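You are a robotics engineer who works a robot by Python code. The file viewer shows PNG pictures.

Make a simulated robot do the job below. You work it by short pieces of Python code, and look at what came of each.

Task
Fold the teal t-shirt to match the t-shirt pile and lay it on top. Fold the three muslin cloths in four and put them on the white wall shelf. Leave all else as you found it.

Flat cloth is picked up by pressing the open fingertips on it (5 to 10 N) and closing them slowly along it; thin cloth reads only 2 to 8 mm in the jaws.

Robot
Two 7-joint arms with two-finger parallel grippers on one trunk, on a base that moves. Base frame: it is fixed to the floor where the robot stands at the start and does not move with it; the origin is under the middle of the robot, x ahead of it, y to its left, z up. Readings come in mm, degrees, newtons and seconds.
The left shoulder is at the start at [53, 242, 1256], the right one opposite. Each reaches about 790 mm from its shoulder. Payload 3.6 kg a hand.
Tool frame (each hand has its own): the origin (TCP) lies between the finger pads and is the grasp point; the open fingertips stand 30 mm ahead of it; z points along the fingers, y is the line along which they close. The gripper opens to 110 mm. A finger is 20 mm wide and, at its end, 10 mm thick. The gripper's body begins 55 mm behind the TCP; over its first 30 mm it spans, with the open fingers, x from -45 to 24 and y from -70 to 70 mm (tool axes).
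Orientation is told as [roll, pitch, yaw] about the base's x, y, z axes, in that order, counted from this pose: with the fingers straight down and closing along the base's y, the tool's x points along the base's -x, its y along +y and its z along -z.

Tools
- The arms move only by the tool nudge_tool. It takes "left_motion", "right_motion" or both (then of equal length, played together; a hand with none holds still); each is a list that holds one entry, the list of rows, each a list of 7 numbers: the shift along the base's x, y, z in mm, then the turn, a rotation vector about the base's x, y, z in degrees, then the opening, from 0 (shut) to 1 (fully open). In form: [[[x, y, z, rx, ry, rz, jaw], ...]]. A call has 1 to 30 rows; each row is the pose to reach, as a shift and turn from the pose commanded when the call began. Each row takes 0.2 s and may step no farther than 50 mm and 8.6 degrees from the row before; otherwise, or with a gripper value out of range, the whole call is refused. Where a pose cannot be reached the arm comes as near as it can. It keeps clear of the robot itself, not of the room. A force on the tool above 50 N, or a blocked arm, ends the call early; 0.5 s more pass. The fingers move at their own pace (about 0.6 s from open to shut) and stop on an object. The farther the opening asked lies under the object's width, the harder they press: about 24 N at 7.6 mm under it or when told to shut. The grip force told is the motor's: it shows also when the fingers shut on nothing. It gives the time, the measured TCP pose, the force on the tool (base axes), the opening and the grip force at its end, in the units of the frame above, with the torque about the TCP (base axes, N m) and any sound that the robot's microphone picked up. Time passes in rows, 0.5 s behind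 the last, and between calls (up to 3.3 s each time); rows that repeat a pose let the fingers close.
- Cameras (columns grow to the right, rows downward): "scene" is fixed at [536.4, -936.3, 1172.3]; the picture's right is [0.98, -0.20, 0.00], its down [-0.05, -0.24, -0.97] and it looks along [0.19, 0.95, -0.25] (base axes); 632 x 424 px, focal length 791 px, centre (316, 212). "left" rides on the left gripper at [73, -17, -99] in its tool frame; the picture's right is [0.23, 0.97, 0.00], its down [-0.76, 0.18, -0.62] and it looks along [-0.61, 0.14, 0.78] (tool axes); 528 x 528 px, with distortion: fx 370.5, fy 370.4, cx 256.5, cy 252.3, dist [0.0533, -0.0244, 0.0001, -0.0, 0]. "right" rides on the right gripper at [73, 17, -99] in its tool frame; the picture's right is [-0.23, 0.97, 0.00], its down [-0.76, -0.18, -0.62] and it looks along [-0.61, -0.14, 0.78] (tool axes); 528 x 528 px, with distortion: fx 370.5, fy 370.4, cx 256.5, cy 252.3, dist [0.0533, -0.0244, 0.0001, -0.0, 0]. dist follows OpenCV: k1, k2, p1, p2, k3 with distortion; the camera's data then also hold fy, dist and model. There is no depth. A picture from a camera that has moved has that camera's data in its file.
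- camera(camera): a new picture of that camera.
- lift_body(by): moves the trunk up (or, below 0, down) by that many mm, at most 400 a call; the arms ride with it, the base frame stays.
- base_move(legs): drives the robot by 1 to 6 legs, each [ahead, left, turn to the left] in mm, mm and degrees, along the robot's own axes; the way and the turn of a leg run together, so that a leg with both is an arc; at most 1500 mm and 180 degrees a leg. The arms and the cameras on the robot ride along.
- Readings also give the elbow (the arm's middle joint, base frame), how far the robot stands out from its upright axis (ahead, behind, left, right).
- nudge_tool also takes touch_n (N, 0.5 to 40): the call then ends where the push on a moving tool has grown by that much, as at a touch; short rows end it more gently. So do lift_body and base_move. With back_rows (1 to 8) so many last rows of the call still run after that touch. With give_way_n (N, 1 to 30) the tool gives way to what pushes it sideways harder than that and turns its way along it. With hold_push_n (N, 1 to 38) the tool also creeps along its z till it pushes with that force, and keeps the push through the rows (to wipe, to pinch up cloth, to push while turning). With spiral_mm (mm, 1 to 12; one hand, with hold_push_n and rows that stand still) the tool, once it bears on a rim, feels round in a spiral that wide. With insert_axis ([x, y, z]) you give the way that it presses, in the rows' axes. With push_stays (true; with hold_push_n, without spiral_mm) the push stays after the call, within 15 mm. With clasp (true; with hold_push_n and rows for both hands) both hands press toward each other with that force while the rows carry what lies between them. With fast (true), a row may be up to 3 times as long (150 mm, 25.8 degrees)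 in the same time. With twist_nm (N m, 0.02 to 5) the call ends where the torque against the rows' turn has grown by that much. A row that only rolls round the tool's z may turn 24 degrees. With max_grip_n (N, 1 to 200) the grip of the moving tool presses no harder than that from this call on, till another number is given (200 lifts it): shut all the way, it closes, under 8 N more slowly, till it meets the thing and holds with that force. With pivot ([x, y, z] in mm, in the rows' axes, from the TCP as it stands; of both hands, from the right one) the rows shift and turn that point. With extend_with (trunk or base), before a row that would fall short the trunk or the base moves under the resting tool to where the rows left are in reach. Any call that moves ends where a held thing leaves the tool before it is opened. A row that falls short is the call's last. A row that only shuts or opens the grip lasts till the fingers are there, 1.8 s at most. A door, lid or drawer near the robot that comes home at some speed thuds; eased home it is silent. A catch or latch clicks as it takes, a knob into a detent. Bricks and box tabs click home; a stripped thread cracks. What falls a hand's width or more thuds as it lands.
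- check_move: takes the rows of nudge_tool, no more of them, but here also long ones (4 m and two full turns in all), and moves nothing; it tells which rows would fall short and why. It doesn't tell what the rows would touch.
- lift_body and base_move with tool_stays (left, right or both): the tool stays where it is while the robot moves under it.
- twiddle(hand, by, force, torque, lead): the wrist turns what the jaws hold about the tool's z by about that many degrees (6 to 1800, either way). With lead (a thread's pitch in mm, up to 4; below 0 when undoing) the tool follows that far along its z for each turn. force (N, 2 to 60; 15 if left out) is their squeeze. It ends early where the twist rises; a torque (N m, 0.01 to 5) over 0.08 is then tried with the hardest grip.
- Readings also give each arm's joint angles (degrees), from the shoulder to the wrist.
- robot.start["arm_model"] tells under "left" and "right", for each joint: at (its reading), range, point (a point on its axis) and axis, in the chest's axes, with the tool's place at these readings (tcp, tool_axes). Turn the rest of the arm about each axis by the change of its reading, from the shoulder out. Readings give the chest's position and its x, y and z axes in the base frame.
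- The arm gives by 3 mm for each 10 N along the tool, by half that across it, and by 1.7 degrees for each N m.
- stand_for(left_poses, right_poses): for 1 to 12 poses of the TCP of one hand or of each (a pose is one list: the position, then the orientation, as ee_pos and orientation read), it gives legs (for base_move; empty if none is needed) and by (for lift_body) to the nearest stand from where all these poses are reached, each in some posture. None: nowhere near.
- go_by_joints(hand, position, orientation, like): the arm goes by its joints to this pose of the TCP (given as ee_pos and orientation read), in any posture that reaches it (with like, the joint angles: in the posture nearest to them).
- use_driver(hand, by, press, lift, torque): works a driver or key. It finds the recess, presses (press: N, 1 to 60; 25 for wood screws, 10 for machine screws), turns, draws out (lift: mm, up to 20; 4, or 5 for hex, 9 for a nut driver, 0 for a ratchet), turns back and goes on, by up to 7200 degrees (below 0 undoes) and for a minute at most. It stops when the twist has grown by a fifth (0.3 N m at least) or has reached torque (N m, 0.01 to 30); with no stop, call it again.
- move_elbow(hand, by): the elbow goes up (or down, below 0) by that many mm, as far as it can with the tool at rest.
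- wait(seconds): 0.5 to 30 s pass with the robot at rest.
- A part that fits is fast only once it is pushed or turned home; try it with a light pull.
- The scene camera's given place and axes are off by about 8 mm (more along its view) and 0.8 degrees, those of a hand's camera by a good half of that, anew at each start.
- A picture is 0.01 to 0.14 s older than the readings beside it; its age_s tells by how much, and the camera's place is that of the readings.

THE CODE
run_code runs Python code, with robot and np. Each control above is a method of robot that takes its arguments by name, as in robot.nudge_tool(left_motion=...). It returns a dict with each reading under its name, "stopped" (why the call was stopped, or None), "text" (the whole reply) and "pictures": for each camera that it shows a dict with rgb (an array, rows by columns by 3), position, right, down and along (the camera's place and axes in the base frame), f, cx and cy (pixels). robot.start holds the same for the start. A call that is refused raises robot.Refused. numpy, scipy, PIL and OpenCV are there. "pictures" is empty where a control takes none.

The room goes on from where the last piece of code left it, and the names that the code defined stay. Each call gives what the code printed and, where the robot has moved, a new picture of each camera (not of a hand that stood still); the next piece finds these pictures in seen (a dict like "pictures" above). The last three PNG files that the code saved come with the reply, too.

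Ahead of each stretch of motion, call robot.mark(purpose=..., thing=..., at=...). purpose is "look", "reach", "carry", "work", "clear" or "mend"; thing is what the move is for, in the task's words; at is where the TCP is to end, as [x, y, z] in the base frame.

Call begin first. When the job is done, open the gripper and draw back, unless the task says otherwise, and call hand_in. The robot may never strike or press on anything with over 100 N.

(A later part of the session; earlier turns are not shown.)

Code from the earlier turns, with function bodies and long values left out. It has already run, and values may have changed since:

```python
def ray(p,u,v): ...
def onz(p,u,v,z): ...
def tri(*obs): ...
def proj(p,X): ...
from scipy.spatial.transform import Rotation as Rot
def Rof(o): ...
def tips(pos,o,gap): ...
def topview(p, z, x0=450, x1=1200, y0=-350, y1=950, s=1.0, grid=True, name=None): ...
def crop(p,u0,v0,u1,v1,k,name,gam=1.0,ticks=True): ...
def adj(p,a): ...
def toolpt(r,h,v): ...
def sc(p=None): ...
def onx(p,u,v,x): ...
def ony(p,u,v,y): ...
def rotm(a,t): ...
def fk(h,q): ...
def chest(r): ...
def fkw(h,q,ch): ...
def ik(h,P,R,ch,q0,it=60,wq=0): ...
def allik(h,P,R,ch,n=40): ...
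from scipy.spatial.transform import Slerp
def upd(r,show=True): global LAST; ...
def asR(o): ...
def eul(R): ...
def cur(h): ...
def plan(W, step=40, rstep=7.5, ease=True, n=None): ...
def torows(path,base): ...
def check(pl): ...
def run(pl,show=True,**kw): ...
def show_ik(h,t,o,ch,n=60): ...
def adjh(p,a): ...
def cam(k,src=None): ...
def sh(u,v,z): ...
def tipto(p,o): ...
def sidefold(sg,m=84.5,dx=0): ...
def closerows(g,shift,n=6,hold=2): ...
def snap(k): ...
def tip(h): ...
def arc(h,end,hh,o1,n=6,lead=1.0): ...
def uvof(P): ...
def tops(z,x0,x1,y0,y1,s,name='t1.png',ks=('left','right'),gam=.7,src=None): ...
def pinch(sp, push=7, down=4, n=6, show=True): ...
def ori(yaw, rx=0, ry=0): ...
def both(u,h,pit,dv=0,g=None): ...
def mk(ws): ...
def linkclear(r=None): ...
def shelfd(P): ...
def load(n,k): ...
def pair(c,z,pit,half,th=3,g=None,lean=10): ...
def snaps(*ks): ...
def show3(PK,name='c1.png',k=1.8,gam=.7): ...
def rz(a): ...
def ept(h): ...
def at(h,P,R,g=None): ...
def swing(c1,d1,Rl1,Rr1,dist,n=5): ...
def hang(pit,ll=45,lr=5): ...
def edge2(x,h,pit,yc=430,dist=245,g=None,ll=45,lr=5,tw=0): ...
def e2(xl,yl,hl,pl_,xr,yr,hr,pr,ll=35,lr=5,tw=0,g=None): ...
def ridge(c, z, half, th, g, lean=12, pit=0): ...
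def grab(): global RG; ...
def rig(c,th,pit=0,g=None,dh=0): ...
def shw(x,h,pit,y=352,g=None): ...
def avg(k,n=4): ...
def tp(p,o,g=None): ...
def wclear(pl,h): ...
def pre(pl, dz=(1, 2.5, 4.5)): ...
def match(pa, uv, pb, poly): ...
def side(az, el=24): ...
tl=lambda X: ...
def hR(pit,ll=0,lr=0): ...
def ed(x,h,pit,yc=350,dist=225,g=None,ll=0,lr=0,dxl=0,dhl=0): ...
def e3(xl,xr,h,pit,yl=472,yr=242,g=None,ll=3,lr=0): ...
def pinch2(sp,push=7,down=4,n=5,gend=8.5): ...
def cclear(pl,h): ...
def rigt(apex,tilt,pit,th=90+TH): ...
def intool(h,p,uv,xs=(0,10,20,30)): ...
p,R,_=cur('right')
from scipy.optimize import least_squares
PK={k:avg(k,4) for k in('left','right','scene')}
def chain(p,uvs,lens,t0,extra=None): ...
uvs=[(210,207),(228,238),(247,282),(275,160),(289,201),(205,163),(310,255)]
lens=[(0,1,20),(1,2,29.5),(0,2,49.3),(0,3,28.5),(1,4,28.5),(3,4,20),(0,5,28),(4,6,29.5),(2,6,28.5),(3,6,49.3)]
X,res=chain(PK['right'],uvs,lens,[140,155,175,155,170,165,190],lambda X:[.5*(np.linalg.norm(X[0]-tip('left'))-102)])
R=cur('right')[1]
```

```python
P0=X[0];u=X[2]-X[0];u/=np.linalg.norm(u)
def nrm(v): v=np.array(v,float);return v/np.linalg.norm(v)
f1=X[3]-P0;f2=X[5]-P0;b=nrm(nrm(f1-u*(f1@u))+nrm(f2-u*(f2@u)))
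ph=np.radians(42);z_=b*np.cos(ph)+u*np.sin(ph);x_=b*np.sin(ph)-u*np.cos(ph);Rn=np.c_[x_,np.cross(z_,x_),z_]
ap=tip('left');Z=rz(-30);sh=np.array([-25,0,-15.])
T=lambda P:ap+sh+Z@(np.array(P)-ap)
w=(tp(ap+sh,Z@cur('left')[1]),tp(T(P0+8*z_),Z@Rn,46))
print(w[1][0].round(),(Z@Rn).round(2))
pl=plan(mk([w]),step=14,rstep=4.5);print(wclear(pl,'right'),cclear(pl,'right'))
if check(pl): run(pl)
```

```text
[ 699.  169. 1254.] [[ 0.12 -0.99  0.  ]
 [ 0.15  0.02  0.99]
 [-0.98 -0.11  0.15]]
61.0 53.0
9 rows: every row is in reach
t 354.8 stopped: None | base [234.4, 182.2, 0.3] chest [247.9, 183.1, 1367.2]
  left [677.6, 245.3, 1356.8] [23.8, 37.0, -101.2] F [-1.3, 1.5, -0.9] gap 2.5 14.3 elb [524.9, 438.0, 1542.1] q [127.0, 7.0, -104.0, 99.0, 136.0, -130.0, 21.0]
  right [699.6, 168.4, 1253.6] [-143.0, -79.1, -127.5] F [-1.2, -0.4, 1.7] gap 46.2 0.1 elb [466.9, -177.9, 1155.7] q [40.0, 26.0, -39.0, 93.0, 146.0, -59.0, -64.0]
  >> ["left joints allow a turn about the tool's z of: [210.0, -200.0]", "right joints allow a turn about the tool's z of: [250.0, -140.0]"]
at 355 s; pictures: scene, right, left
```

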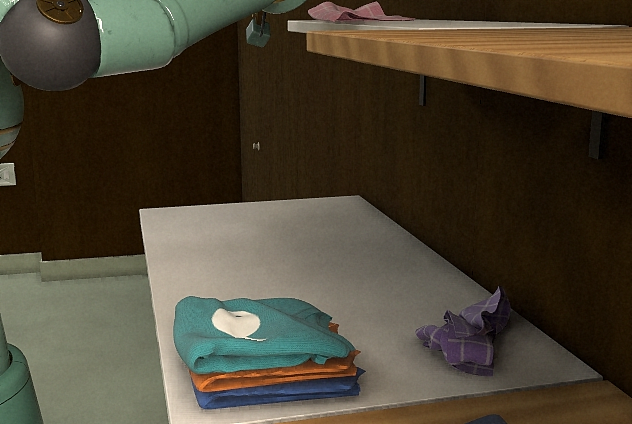

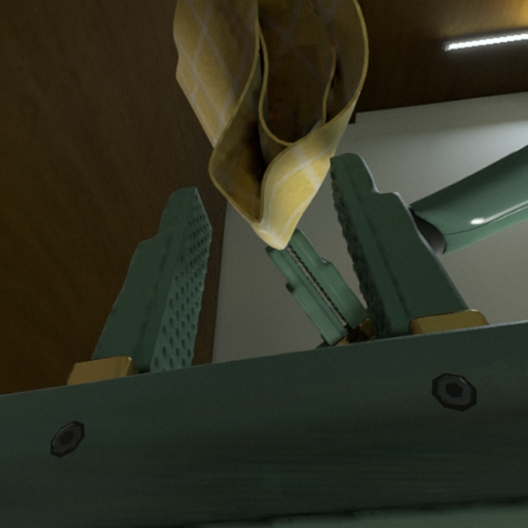

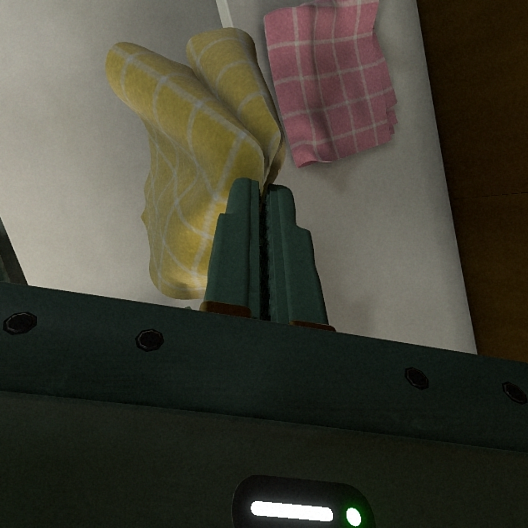

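```python
PK={k:avg(k,4) for k in('left','right','scene')}
crop(PK['right'],170,0,390,280,4.6,'c1.png',.7)
```

```text
at 355 s; pictures: c1.png
```

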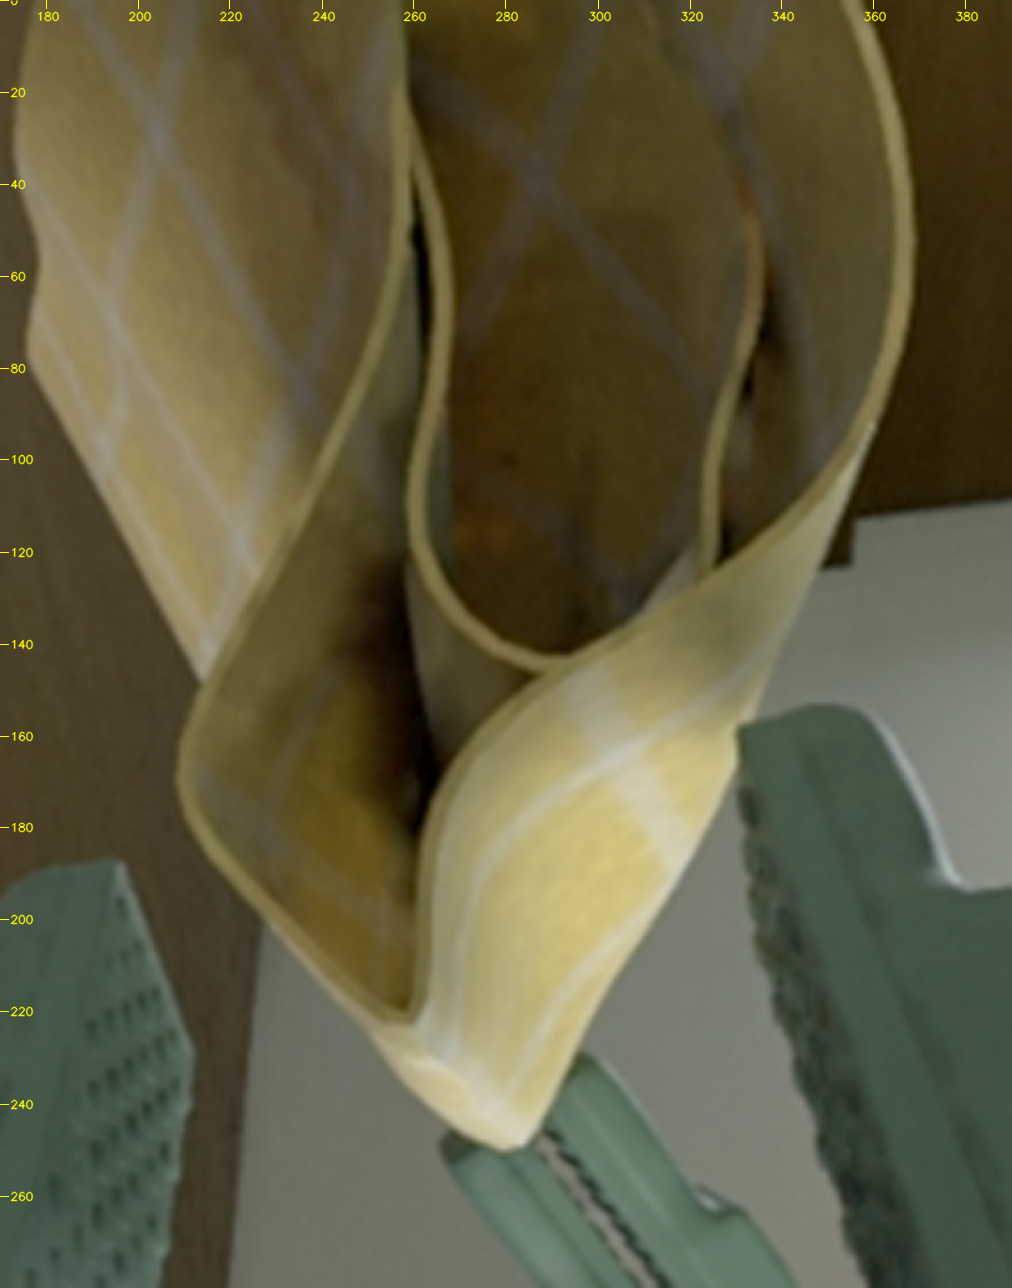

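```python
uvs=[(258,222),(297,144),(210,168)]
X2,res=chain(PK['right'],uvs,[(0,1,28.5),(0,2,28)],[135,140,140],lambda X:[np.linalg.norm(X[0]-tip('left'))-104.2,.3*(np.linalg.norm(X[1]-tip('left'))-np.linalg.norm(X[2]-tip('left')))])
p,R,_=cur('right');Xt=(X2-tip('right'))@R;print(res,Xt.round(1))
```

```text
[ 1.3 -0.6  0.2  1.1] [[ -3.1  -3.  -10.5]
 [ 15.5  14.7   4.5]
 [ 12.4 -17.6   6.7]]
at 355 s; pictures: none, as the robot has not moved
```

```python
t1=p+R@[-3,-2,10.5]
run({'right':[(p+R@[-1.5,-1,5],R,44),(t1,R,40),(t1,R,26),(t1,R,12),(t1,R,0),(t1,R,0)]})
PK={k:avg(k,2) for k in('left','right','scene')}
crop(PK['right'],170,0,390,280,4,'c1.png',.7);
```

```text
t 366.4 stopped: None | base [234.4, 182.2, 0.3] chest [247.8, 183.3, 1366.5]
  left [677.5, 245.3, 1356.9] [23.8, 37.0, -101.2] F [-1.2, 1.3, -0.6] gap 2.5 14.3 elb [524.1, 438.1, 1541.9] q [127.0, 7.0, -104.0, 99.0, 137.0, -130.0, 21.0]
  right [700.4, 178.6, 1258.8] [-143.6, -79.2, -127.0] F [-1.4, -0.4, 1.8] gap 3.0 4.7 elb [473.1, -173.9, 1159.0] q [42.0, 26.0, -40.0, 93.0, 146.0, -57.0, -64.0]
  >> ["right joints allow a turn about the tool's z of: [250.0, -140.0]"]
at 366 s; pictures: scene, right, c1.png
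```

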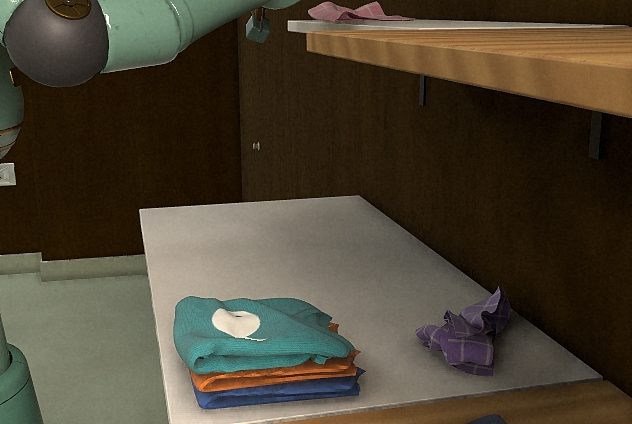

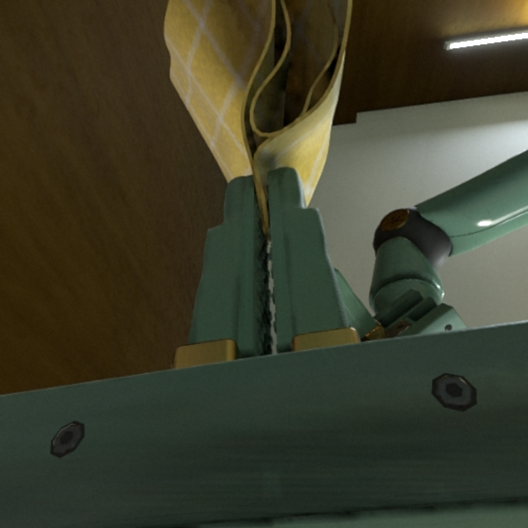

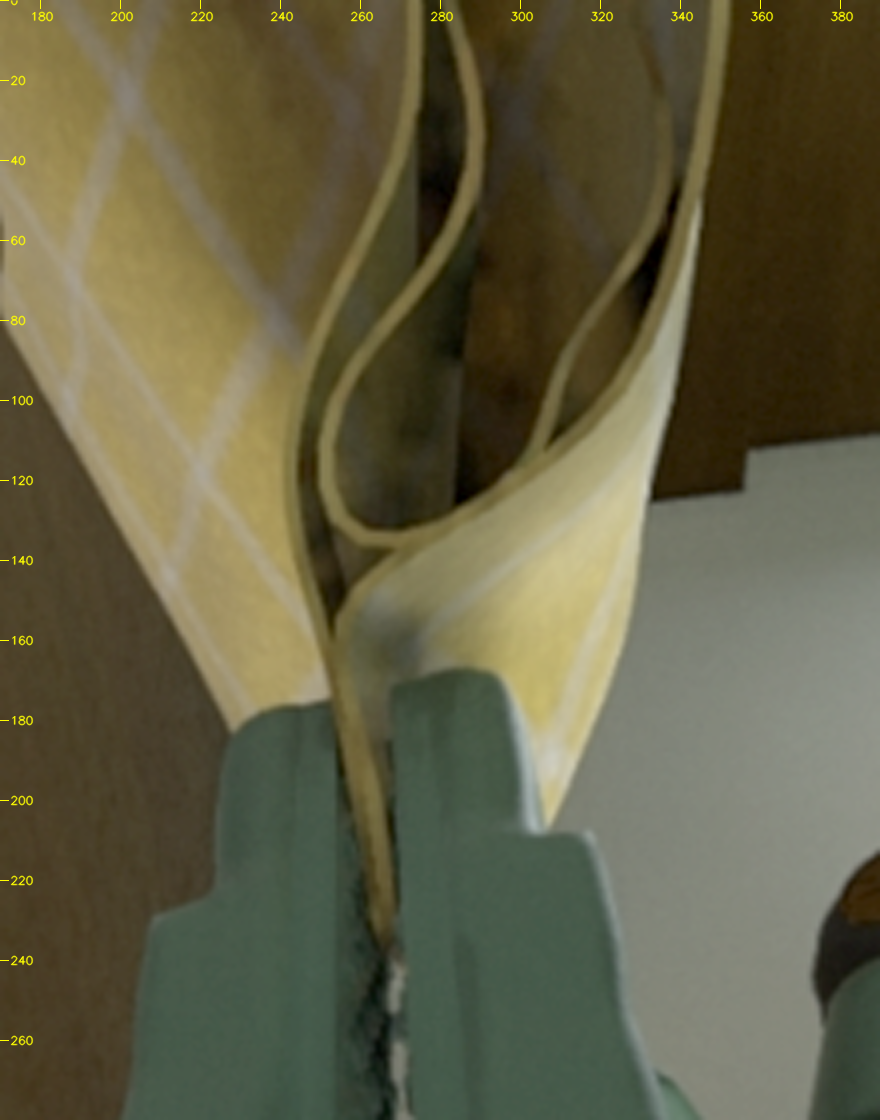

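```python
r=upd(robot.nudge_tool(right_motion=[[[0,0,0,0,0,0,0]]],max_grip_n=20))
```

```text
t 367.0 stopped: None | base [234.4, 182.2, 0.3] chest [247.8, 183.3, 1366.5]
  left [677.5, 245.3, 1356.9] [23.8, 37.0, -101.2] F [-1.2, 1.4, -0.6] gap 2.5 14.8 elb [524.1, 438.1, 1541.9] q [127.0, 7.0, -104.0, 99.0, 137.0, -130.0, 21.0]
  right [700.0, 178.7, 1258.3] [-143.7, -79.2, -126.9] F [-1.3, -0.3, 1.8] gap 2.8 23.4 elb [473.2, -174.0, 1157.9] q [42.0, 26.0, -40.0, 93.0, 146.0, -57.0, -64.0]
  >> ["right joints allow a turn about the tool's z of: [250.0, -140.0]"]
at 367 s; pictures: scene
```

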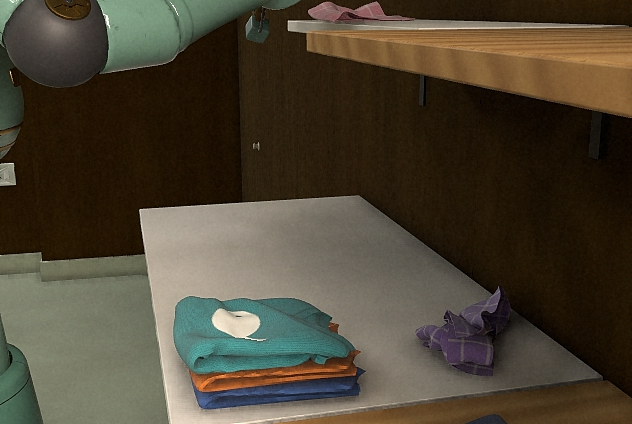

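```python
Rr0=cur('right')[1];Rl0=cur('left')[1];tr=tip('right');tl_=tip('left')
Q=Rot.from_euler('x',-52,degrees=True).as_matrix();c1=np.array([685,175,1262.])
w1=(tp(c1+Q@(tl_-tr),Q@Rl0),tp(c1,Q@Rr0))
print((Q@Rr0).round(2),w1[0][0].round())
Rf=ori(270,25,-5)
for sgn in(1,-1):
    R1=Q@Rr0;ws=[w1]
    sl=Slerp([0,1],Rot.from_matrix([R1,Rf@Rot.from_euler('z',-180*sgn,degrees=True).as_matrix()]))
    for t in(.25,.5,.75,1):
        ws.append((tp([680,300+130*t,1300-90*t],side(90,60-32*t),40),tp(c1+[-10*t,0,-7*t],sl(t).as_matrix()@Rot.from_euler('z',180*sgn*t,degrees=True).as_matrix())))
    print(sgn,end=' ');check(plan(mk(ws),step=30,rstep=7))
```

```text
[[ 0.11 -0.99  0.  ]
 [-0.68 -0.08  0.73]
 [-0.72 -0.08 -0.69]] [ 662.  272. 1291.]
1 36 rows: every row is in reach
-1 35 rows: every row is in reach
at 367 s; pictures: scene
```

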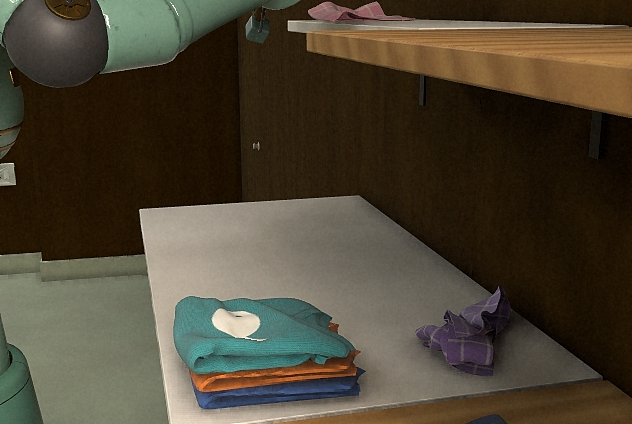

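```python
pl=plan(mk([w1]),step=25,rstep=7)
pl['left']+=[(pl['left'][-1][0]+[0,0,1],pl['left'][-1][1],22)];pl['right']+=[(pl['right'][-1][0]+[0,0,.5],pl['right'][-1][1],0)]
if check(pl):
    run(pl,False)
    sgn=1;R1=cur('right')[1];ws=[]
    sl=Slerp([0,1],Rot.from_matrix([R1,Rf@Rot.from_euler('z',-180*sgn,degrees=True).as_matrix()]))
    for t in(.25,.5,.75,1):
        ws.append((tp([672,290+130*t,1320-130*t],side(90,70-42*t),50),tp(c1+[-10*t,0,-7*t],sl(t).as_matrix()@Rot.from_euler('z',180*sgn*t,degrees=True).as_matrix())))
    pl=plan(mk(ws),step=30,rstep=7.5);print(cclear(pl,'right'),wclear(pl,'right'),wclear(pl,'left'))
    if check(pl): run(pl)
PK=snaps('left','right','scene');show3(PK,'c1.png',1.8,.6)
crop(PK['scene'],170,0,330,220,5,'s1.png',.7);
```

```text
10 rows: every row is in reach
156.0 216.0 193.0
27 rows: every row is in reach
t 376.3 stopped: None | base [234.4, 182.2, 0.3] chest [247.8, 183.3, 1365.7]
  left [672.5, 446.2, 1205.1] [-0.1, -62.2, -89.8] F [0.6, -1.4, 1.6] gap 49.5 0.1 elb [396.1, 702.9, 1303.0] q [62.0, 67.0, -63.0, 94.0, 162.0, -82.0, -56.0]
  right [673.3, 161.8, 1282.4] [5.6, 24.8, -87.6] F [-1.5, -1.0, -0.1] gap 2.8 23.8 elb [518.7, -163.0, 1522.9] q [127.0, 25.0, -118.0, 102.0, 142.0, -57.0, 166.0]
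  >> ["left joints allow a turn about the tool's z of: [180.0, -230.0]", "right joints allow a turn about the tool's z of: [20.0, -360.0]"]
at 376 s; pictures: scene, right, left, c1.png, s1.png
```

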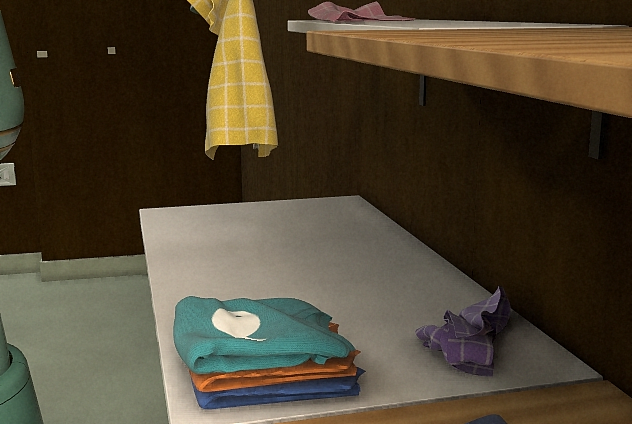

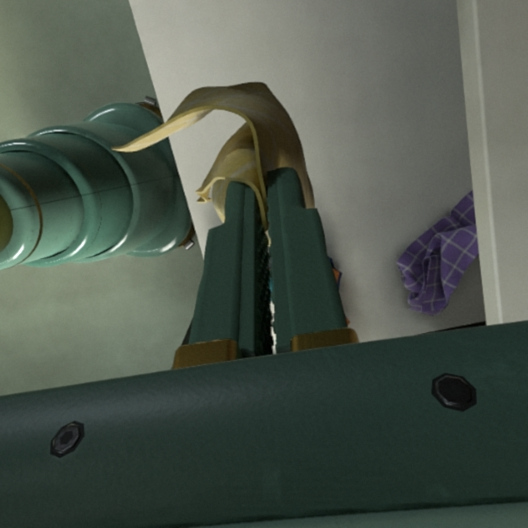

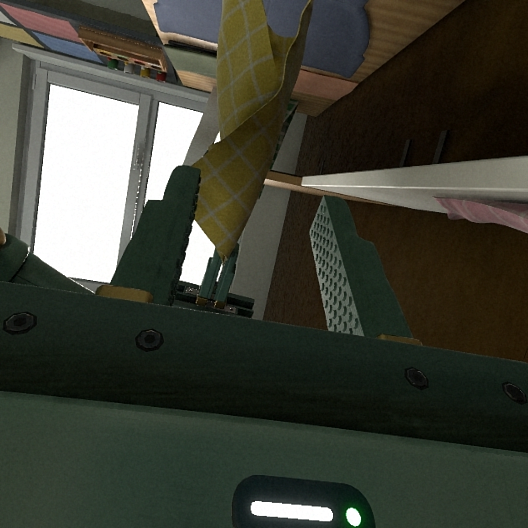

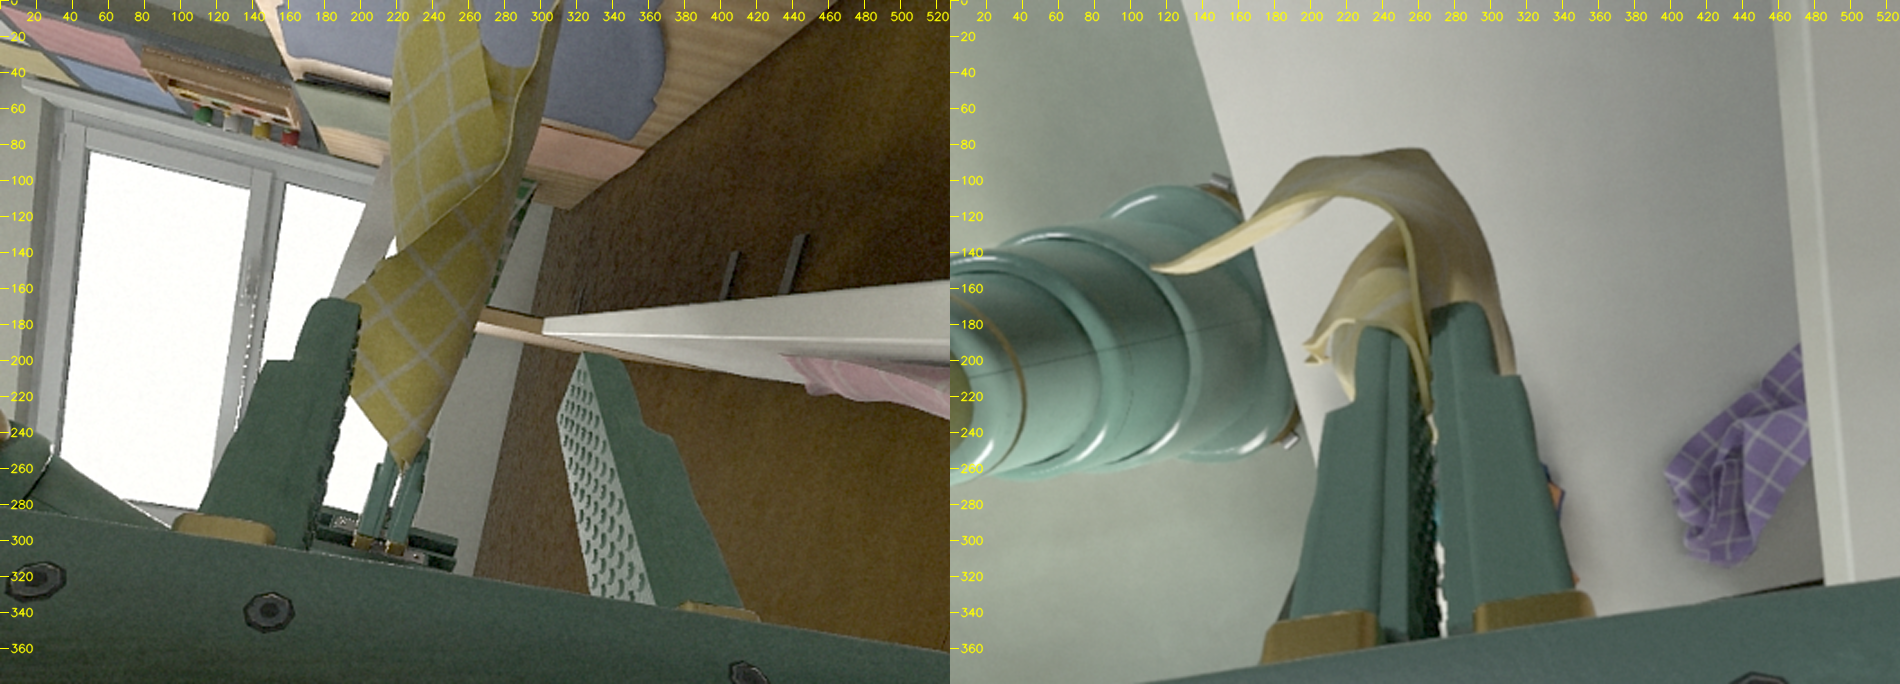

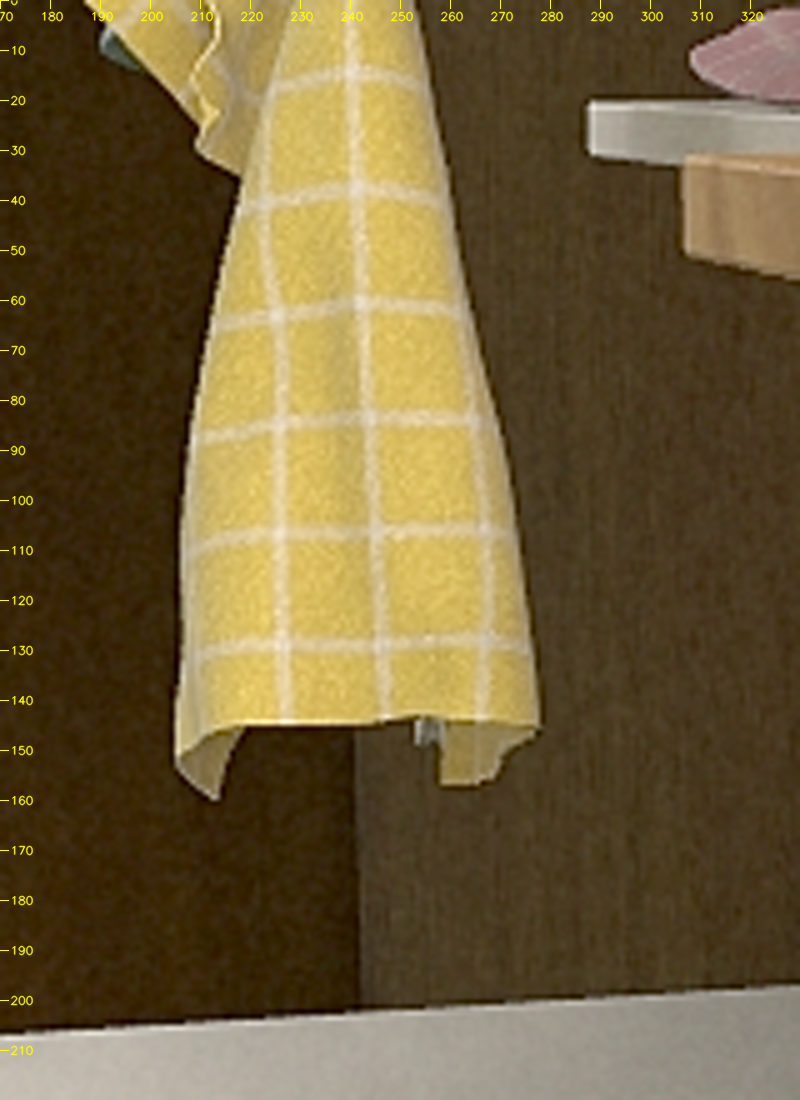

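```python
PK={k:avg(k,3) for k in('left','right','scene')}
crop(PK['right'],90,60,330,250,5.5,'c2.png',.8);crop(PK['left'],150,0,330,280,4.5,'c1.png',.7);crop(PK['scene'],170,0,300,170,6,'s1.png',.7);
```

```text
at 376 s; pictures: c2.png, c1.png, s1.png
```

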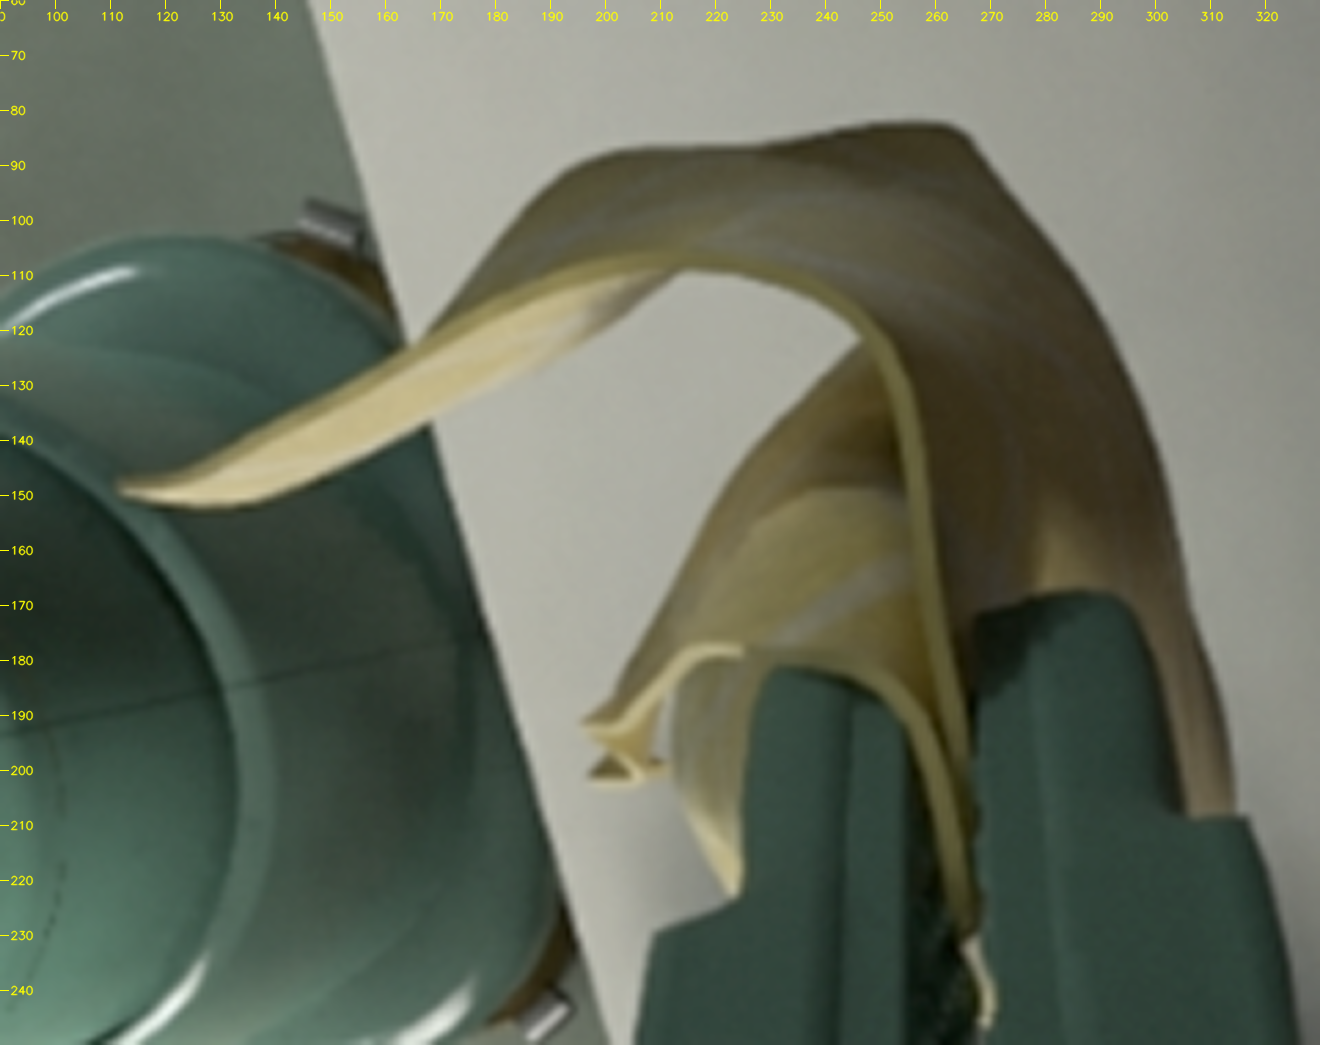

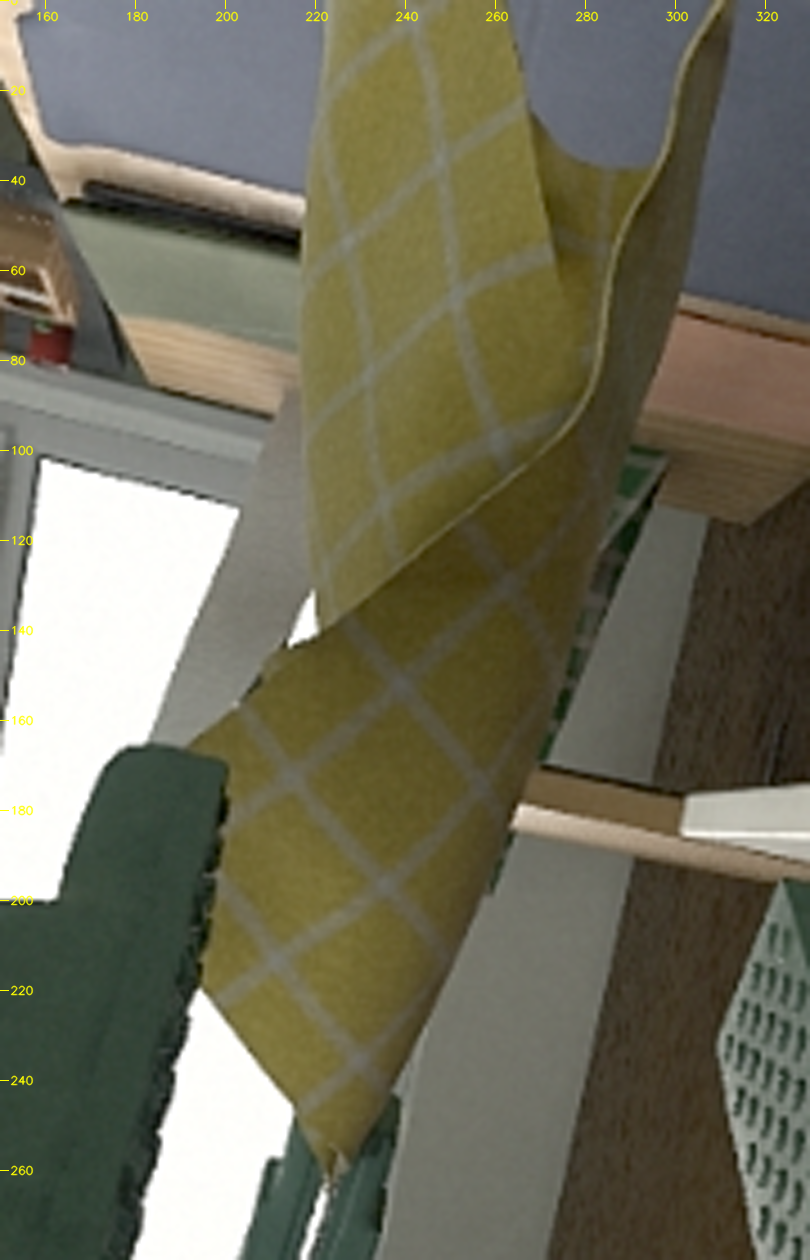

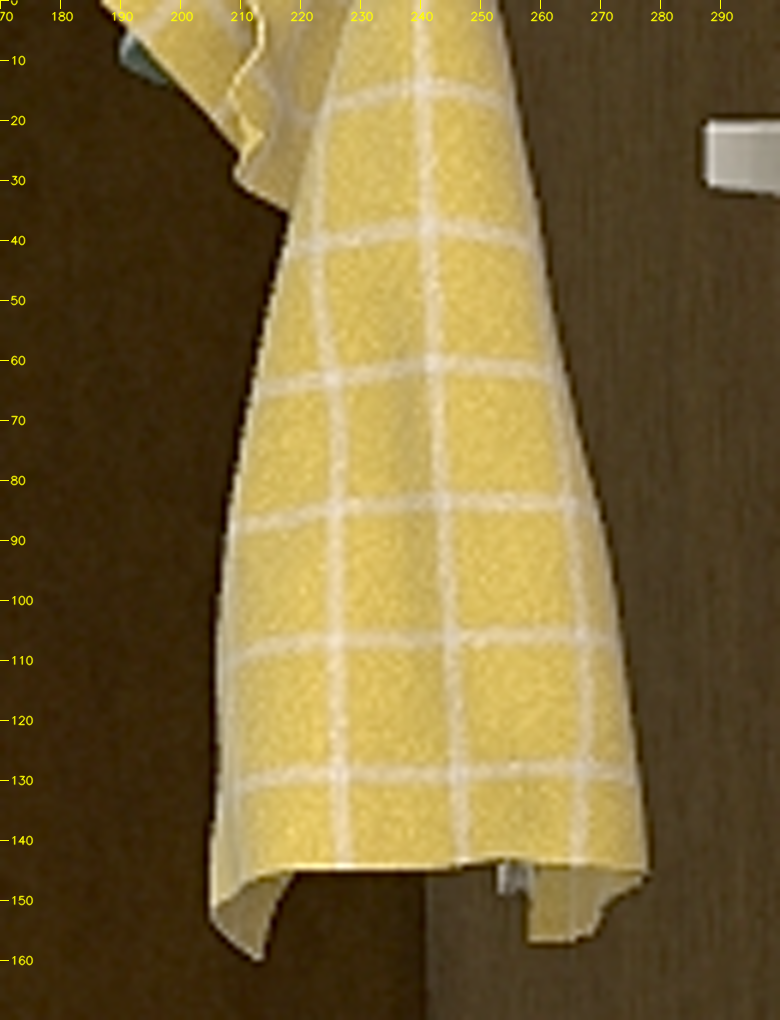

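```python
Rn=rz(-95)@cur('right')[1]
pl=plan(mk([(tp([672,385,1235],side(90,42),40),tp([680,180,1255],Rn))]),step=30,rstep=6);print(cclear(pl,'right'))
if check(pl): run(pl)
```

```text
230.0
18 rows: right hand would fall short: row 7, 8, 9, 10, 11, 12, 13, 14, 15, 16, 17, 18 (row 7: joint 3, 5, 7 at its end (1 is at the shoulder); short by 2.0 mm and 4.0 degrees; another posture of the arm reaches the last pose; with extend_with the robot looks for a place from which the rows are in reach)
at 376 s; pictures: scene
```

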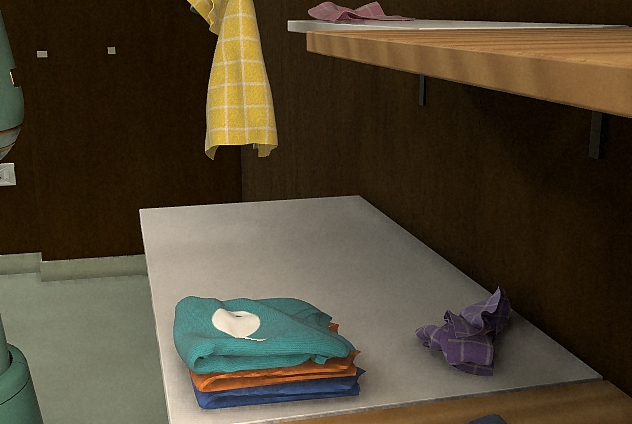

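```python
PK={k:avg(k,3) for k in('left','right','scene')}
crop(PK['right'],90,60,330,250,5.5,'c2.png',.8);crop(PK['left'],150,60,370,330,4.5,'c1.png',.7);
```

```text
at 376 s; pictures: c2.png, c1.png
```

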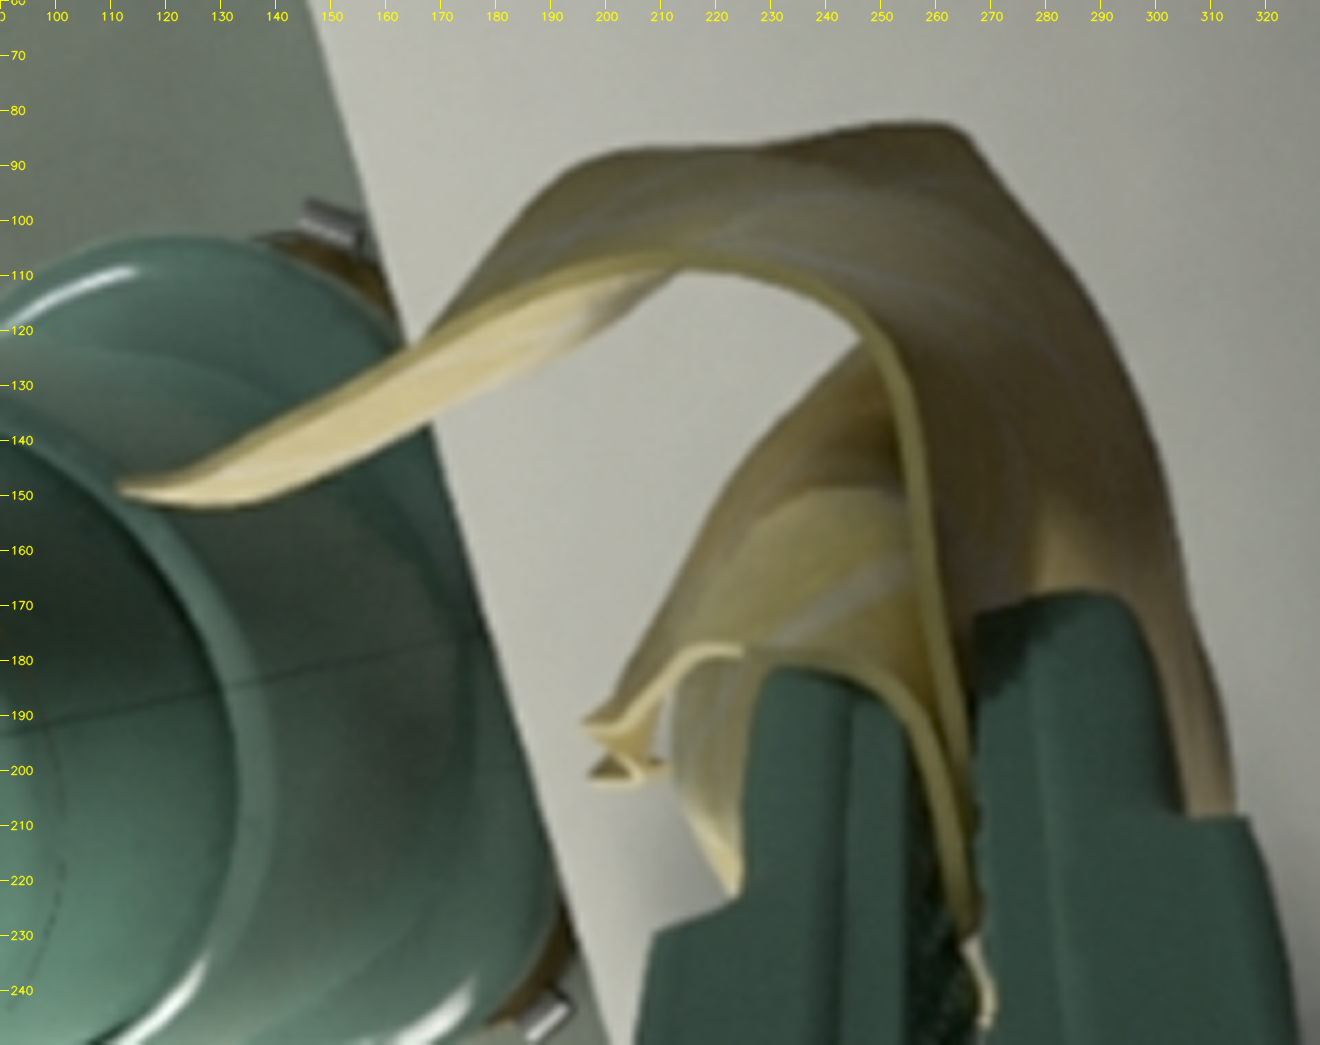

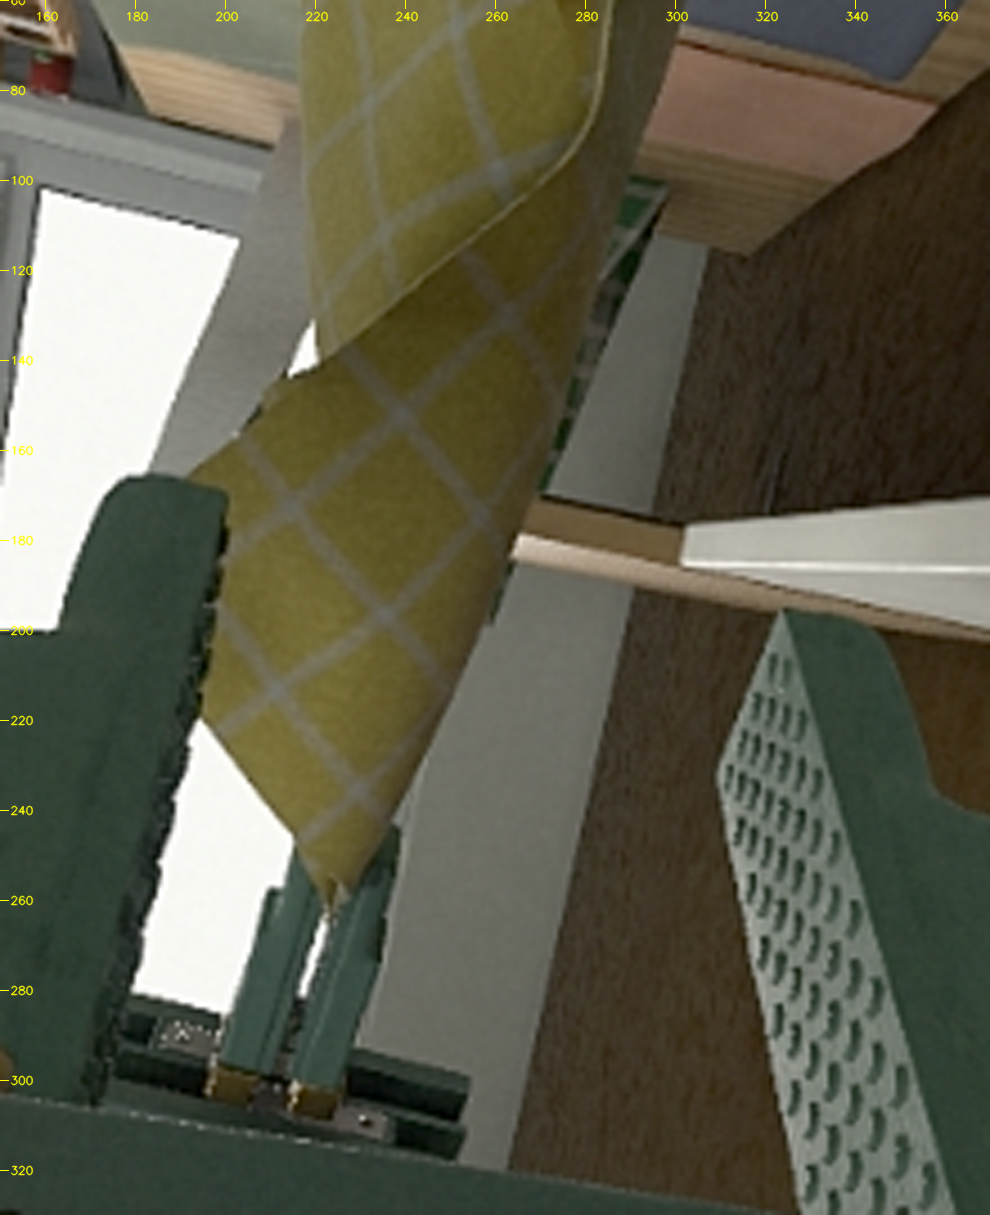

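```python
L,R_=PK['left'],PK['right']
B,e=tri((L,171,183),(R_,112,149));print(B,e)
top=[(112,148),(135,140),(160,126),(180,114),(200,108),(220,107),(240,114),(251,125),(255,140),(259,180)]
sd=[(112,149),(125,152),(138,151),(170,136),(195,122),(213,108)]
for uv in[(183,202),(195,220),(215,246)]:print('top',match(L,uv,R_,top))
for uv in[(192,165),(205,156),(226,137),(251,116)]:print('side',match(L,uv,R_,sd))
print('scene side edge',[match(PK['scene'],uv,R_,sd) for uv in[(187,1),(196,10),(207,23)]])
print('A',tri((PK['scene'],209,29),(R_,205,200)))
```

```text
[ 609.7  205.8 1199.6] [4.2, 4.2]
top (array([ 628.,  209., 1214.]), 0.5)
top (array([ 642.,  209., 1228.]), 0.3)
top (array([ 665.,  208., 1251.]), 0.1)
side (array([ 631.,  209., 1178.]), 0.4)
side (array([ 641.,  215., 1168.]), 0.3)
side (array([ 657.,  223., 1148.]), 5.9)
side (array([ 676.,  227., 1126.]), 36.3)
scene side edge [(array([ 584., -235., 1188.]), 582.2), (array([ 591., -235., 1181.]), 571.3), (array([ 600., -236., 1170.]), 556.1)]
A (array([ 636.8,  170.3, 1155.5]), [0.3, 0.3])
at 376 s; pictures: none, as the robot has not moved
```

```python
R=rz(-4)@ori(0,0,-46);G=np.array([632,209,1195.5]);ua=-R[:,2]
robot.mark(purpose='mend',thing='yellow muslin cloth',at=[float(v) for v in tipto(G,R)])
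pl=plan({'left':[tp([610,320,1225],side(132,38),36),tp(G+70*ua+[0,22,0],side(166,43),30),tp(G+42*ua,R,30)]},step=32,rstep=7.5)
if check(pl): run(pl)
PK={k:avg(k,2) for k in('left','right','scene')};show3(PK,'c1.png',1.8,.6)
```

```text
14 rows: left hand would fall short: row 7, 8, 9, 10, 11, 12, 13, 14 (row 7: joint 4 at its end (1 is at the shoulder); short by 12.0 mm and 4.0 degrees; another posture of the arm reaches the last pose; with extend_with the robot looks for a place from which the rows are in reach)
at 376 s; pictures: scene, c1.png
```

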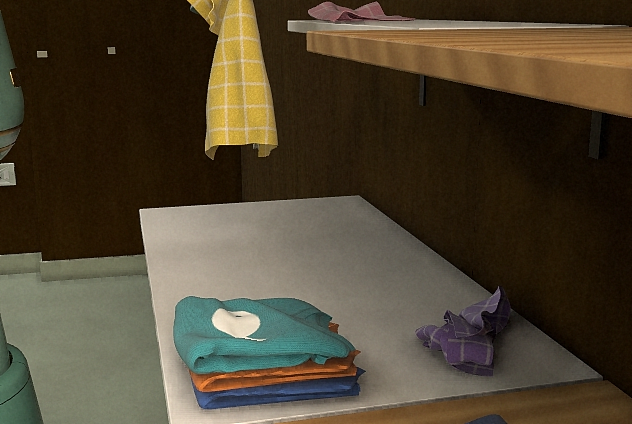

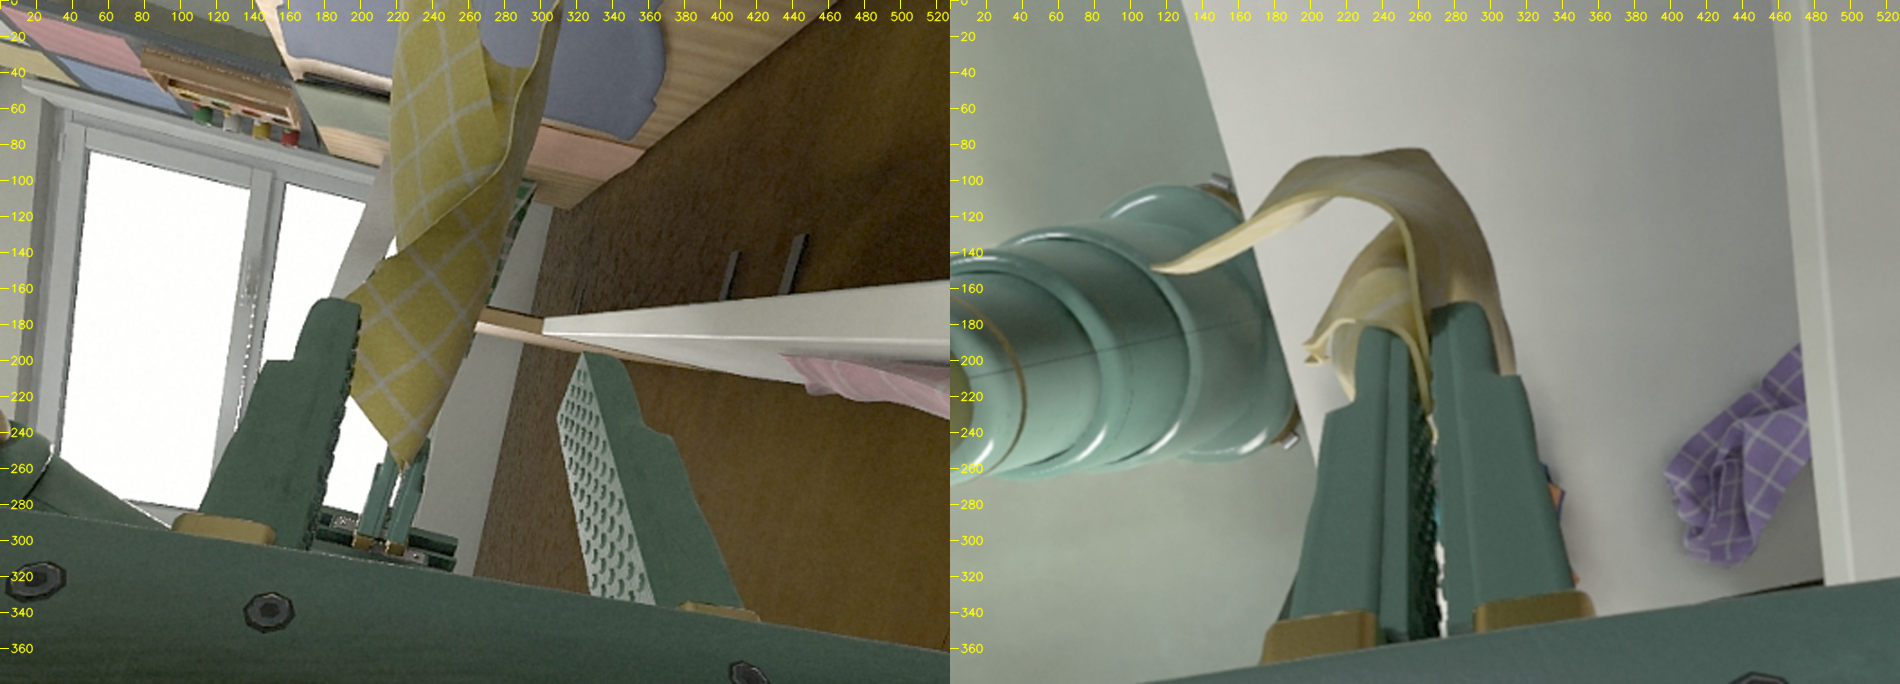

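```python
tr=tip('right');Z=rz(-20);c1=np.array([722,172,1200.]);T=lambda P:c1+Z@(np.array(P)-tr)
R=side(158,44);G=T([632,209,1195.5]);ua=-R[:,2];Rr=cur('right')[1]
ws=[(tp([655,335,1195],side(122,38),36),tp((tr+c1)/2+[6,0,-6],rz(-12)@Rr)),(tp(G+80*ua+[4,14,0],side(150,43),32),tp(c1,Z@Rr)),(tp(G+52*ua,R,32),tp(c1,Z@Rr))]
pl=plan(mk(ws),step=30,rstep=6.5);print(G.round(),cclear(pl,'right'))
if check(pl): run(pl)
```

```text
[ 693.  219. 1140.] 166.0
13 rows: every row is in reach
t 380.2 stopped: None | base [234.4, 182.2, 0.3] chest [247.7, 183.3, 1367.6]
  left [638.1, 241.9, 1196.4] [0.1, -46.0, -22.0] F [-0.2, 0.0, 0.5] gap 33.5 0.1 elb [528.0, 579.9, 1296.0] q [76.0, 34.0, -83.0, 136.0, 67.0, -104.0, 108.0]
  right [715.8, 161.0, 1227.7] [5.6, 24.7, -107.7] F [-1.3, -0.9, 0.2] gap 2.8 24.1 elb [520.2, -102.9, 1548.9] q [132.0, 12.0, -138.0, 100.0, 142.0, -34.0, 173.0]
  >> ["left joints allow a turn about the tool's z of: [330.0, -110.0]", "right joints allow a turn about the tool's z of: [10.0, -360.0]"]
at 380 s; pictures: scene, right, left
```

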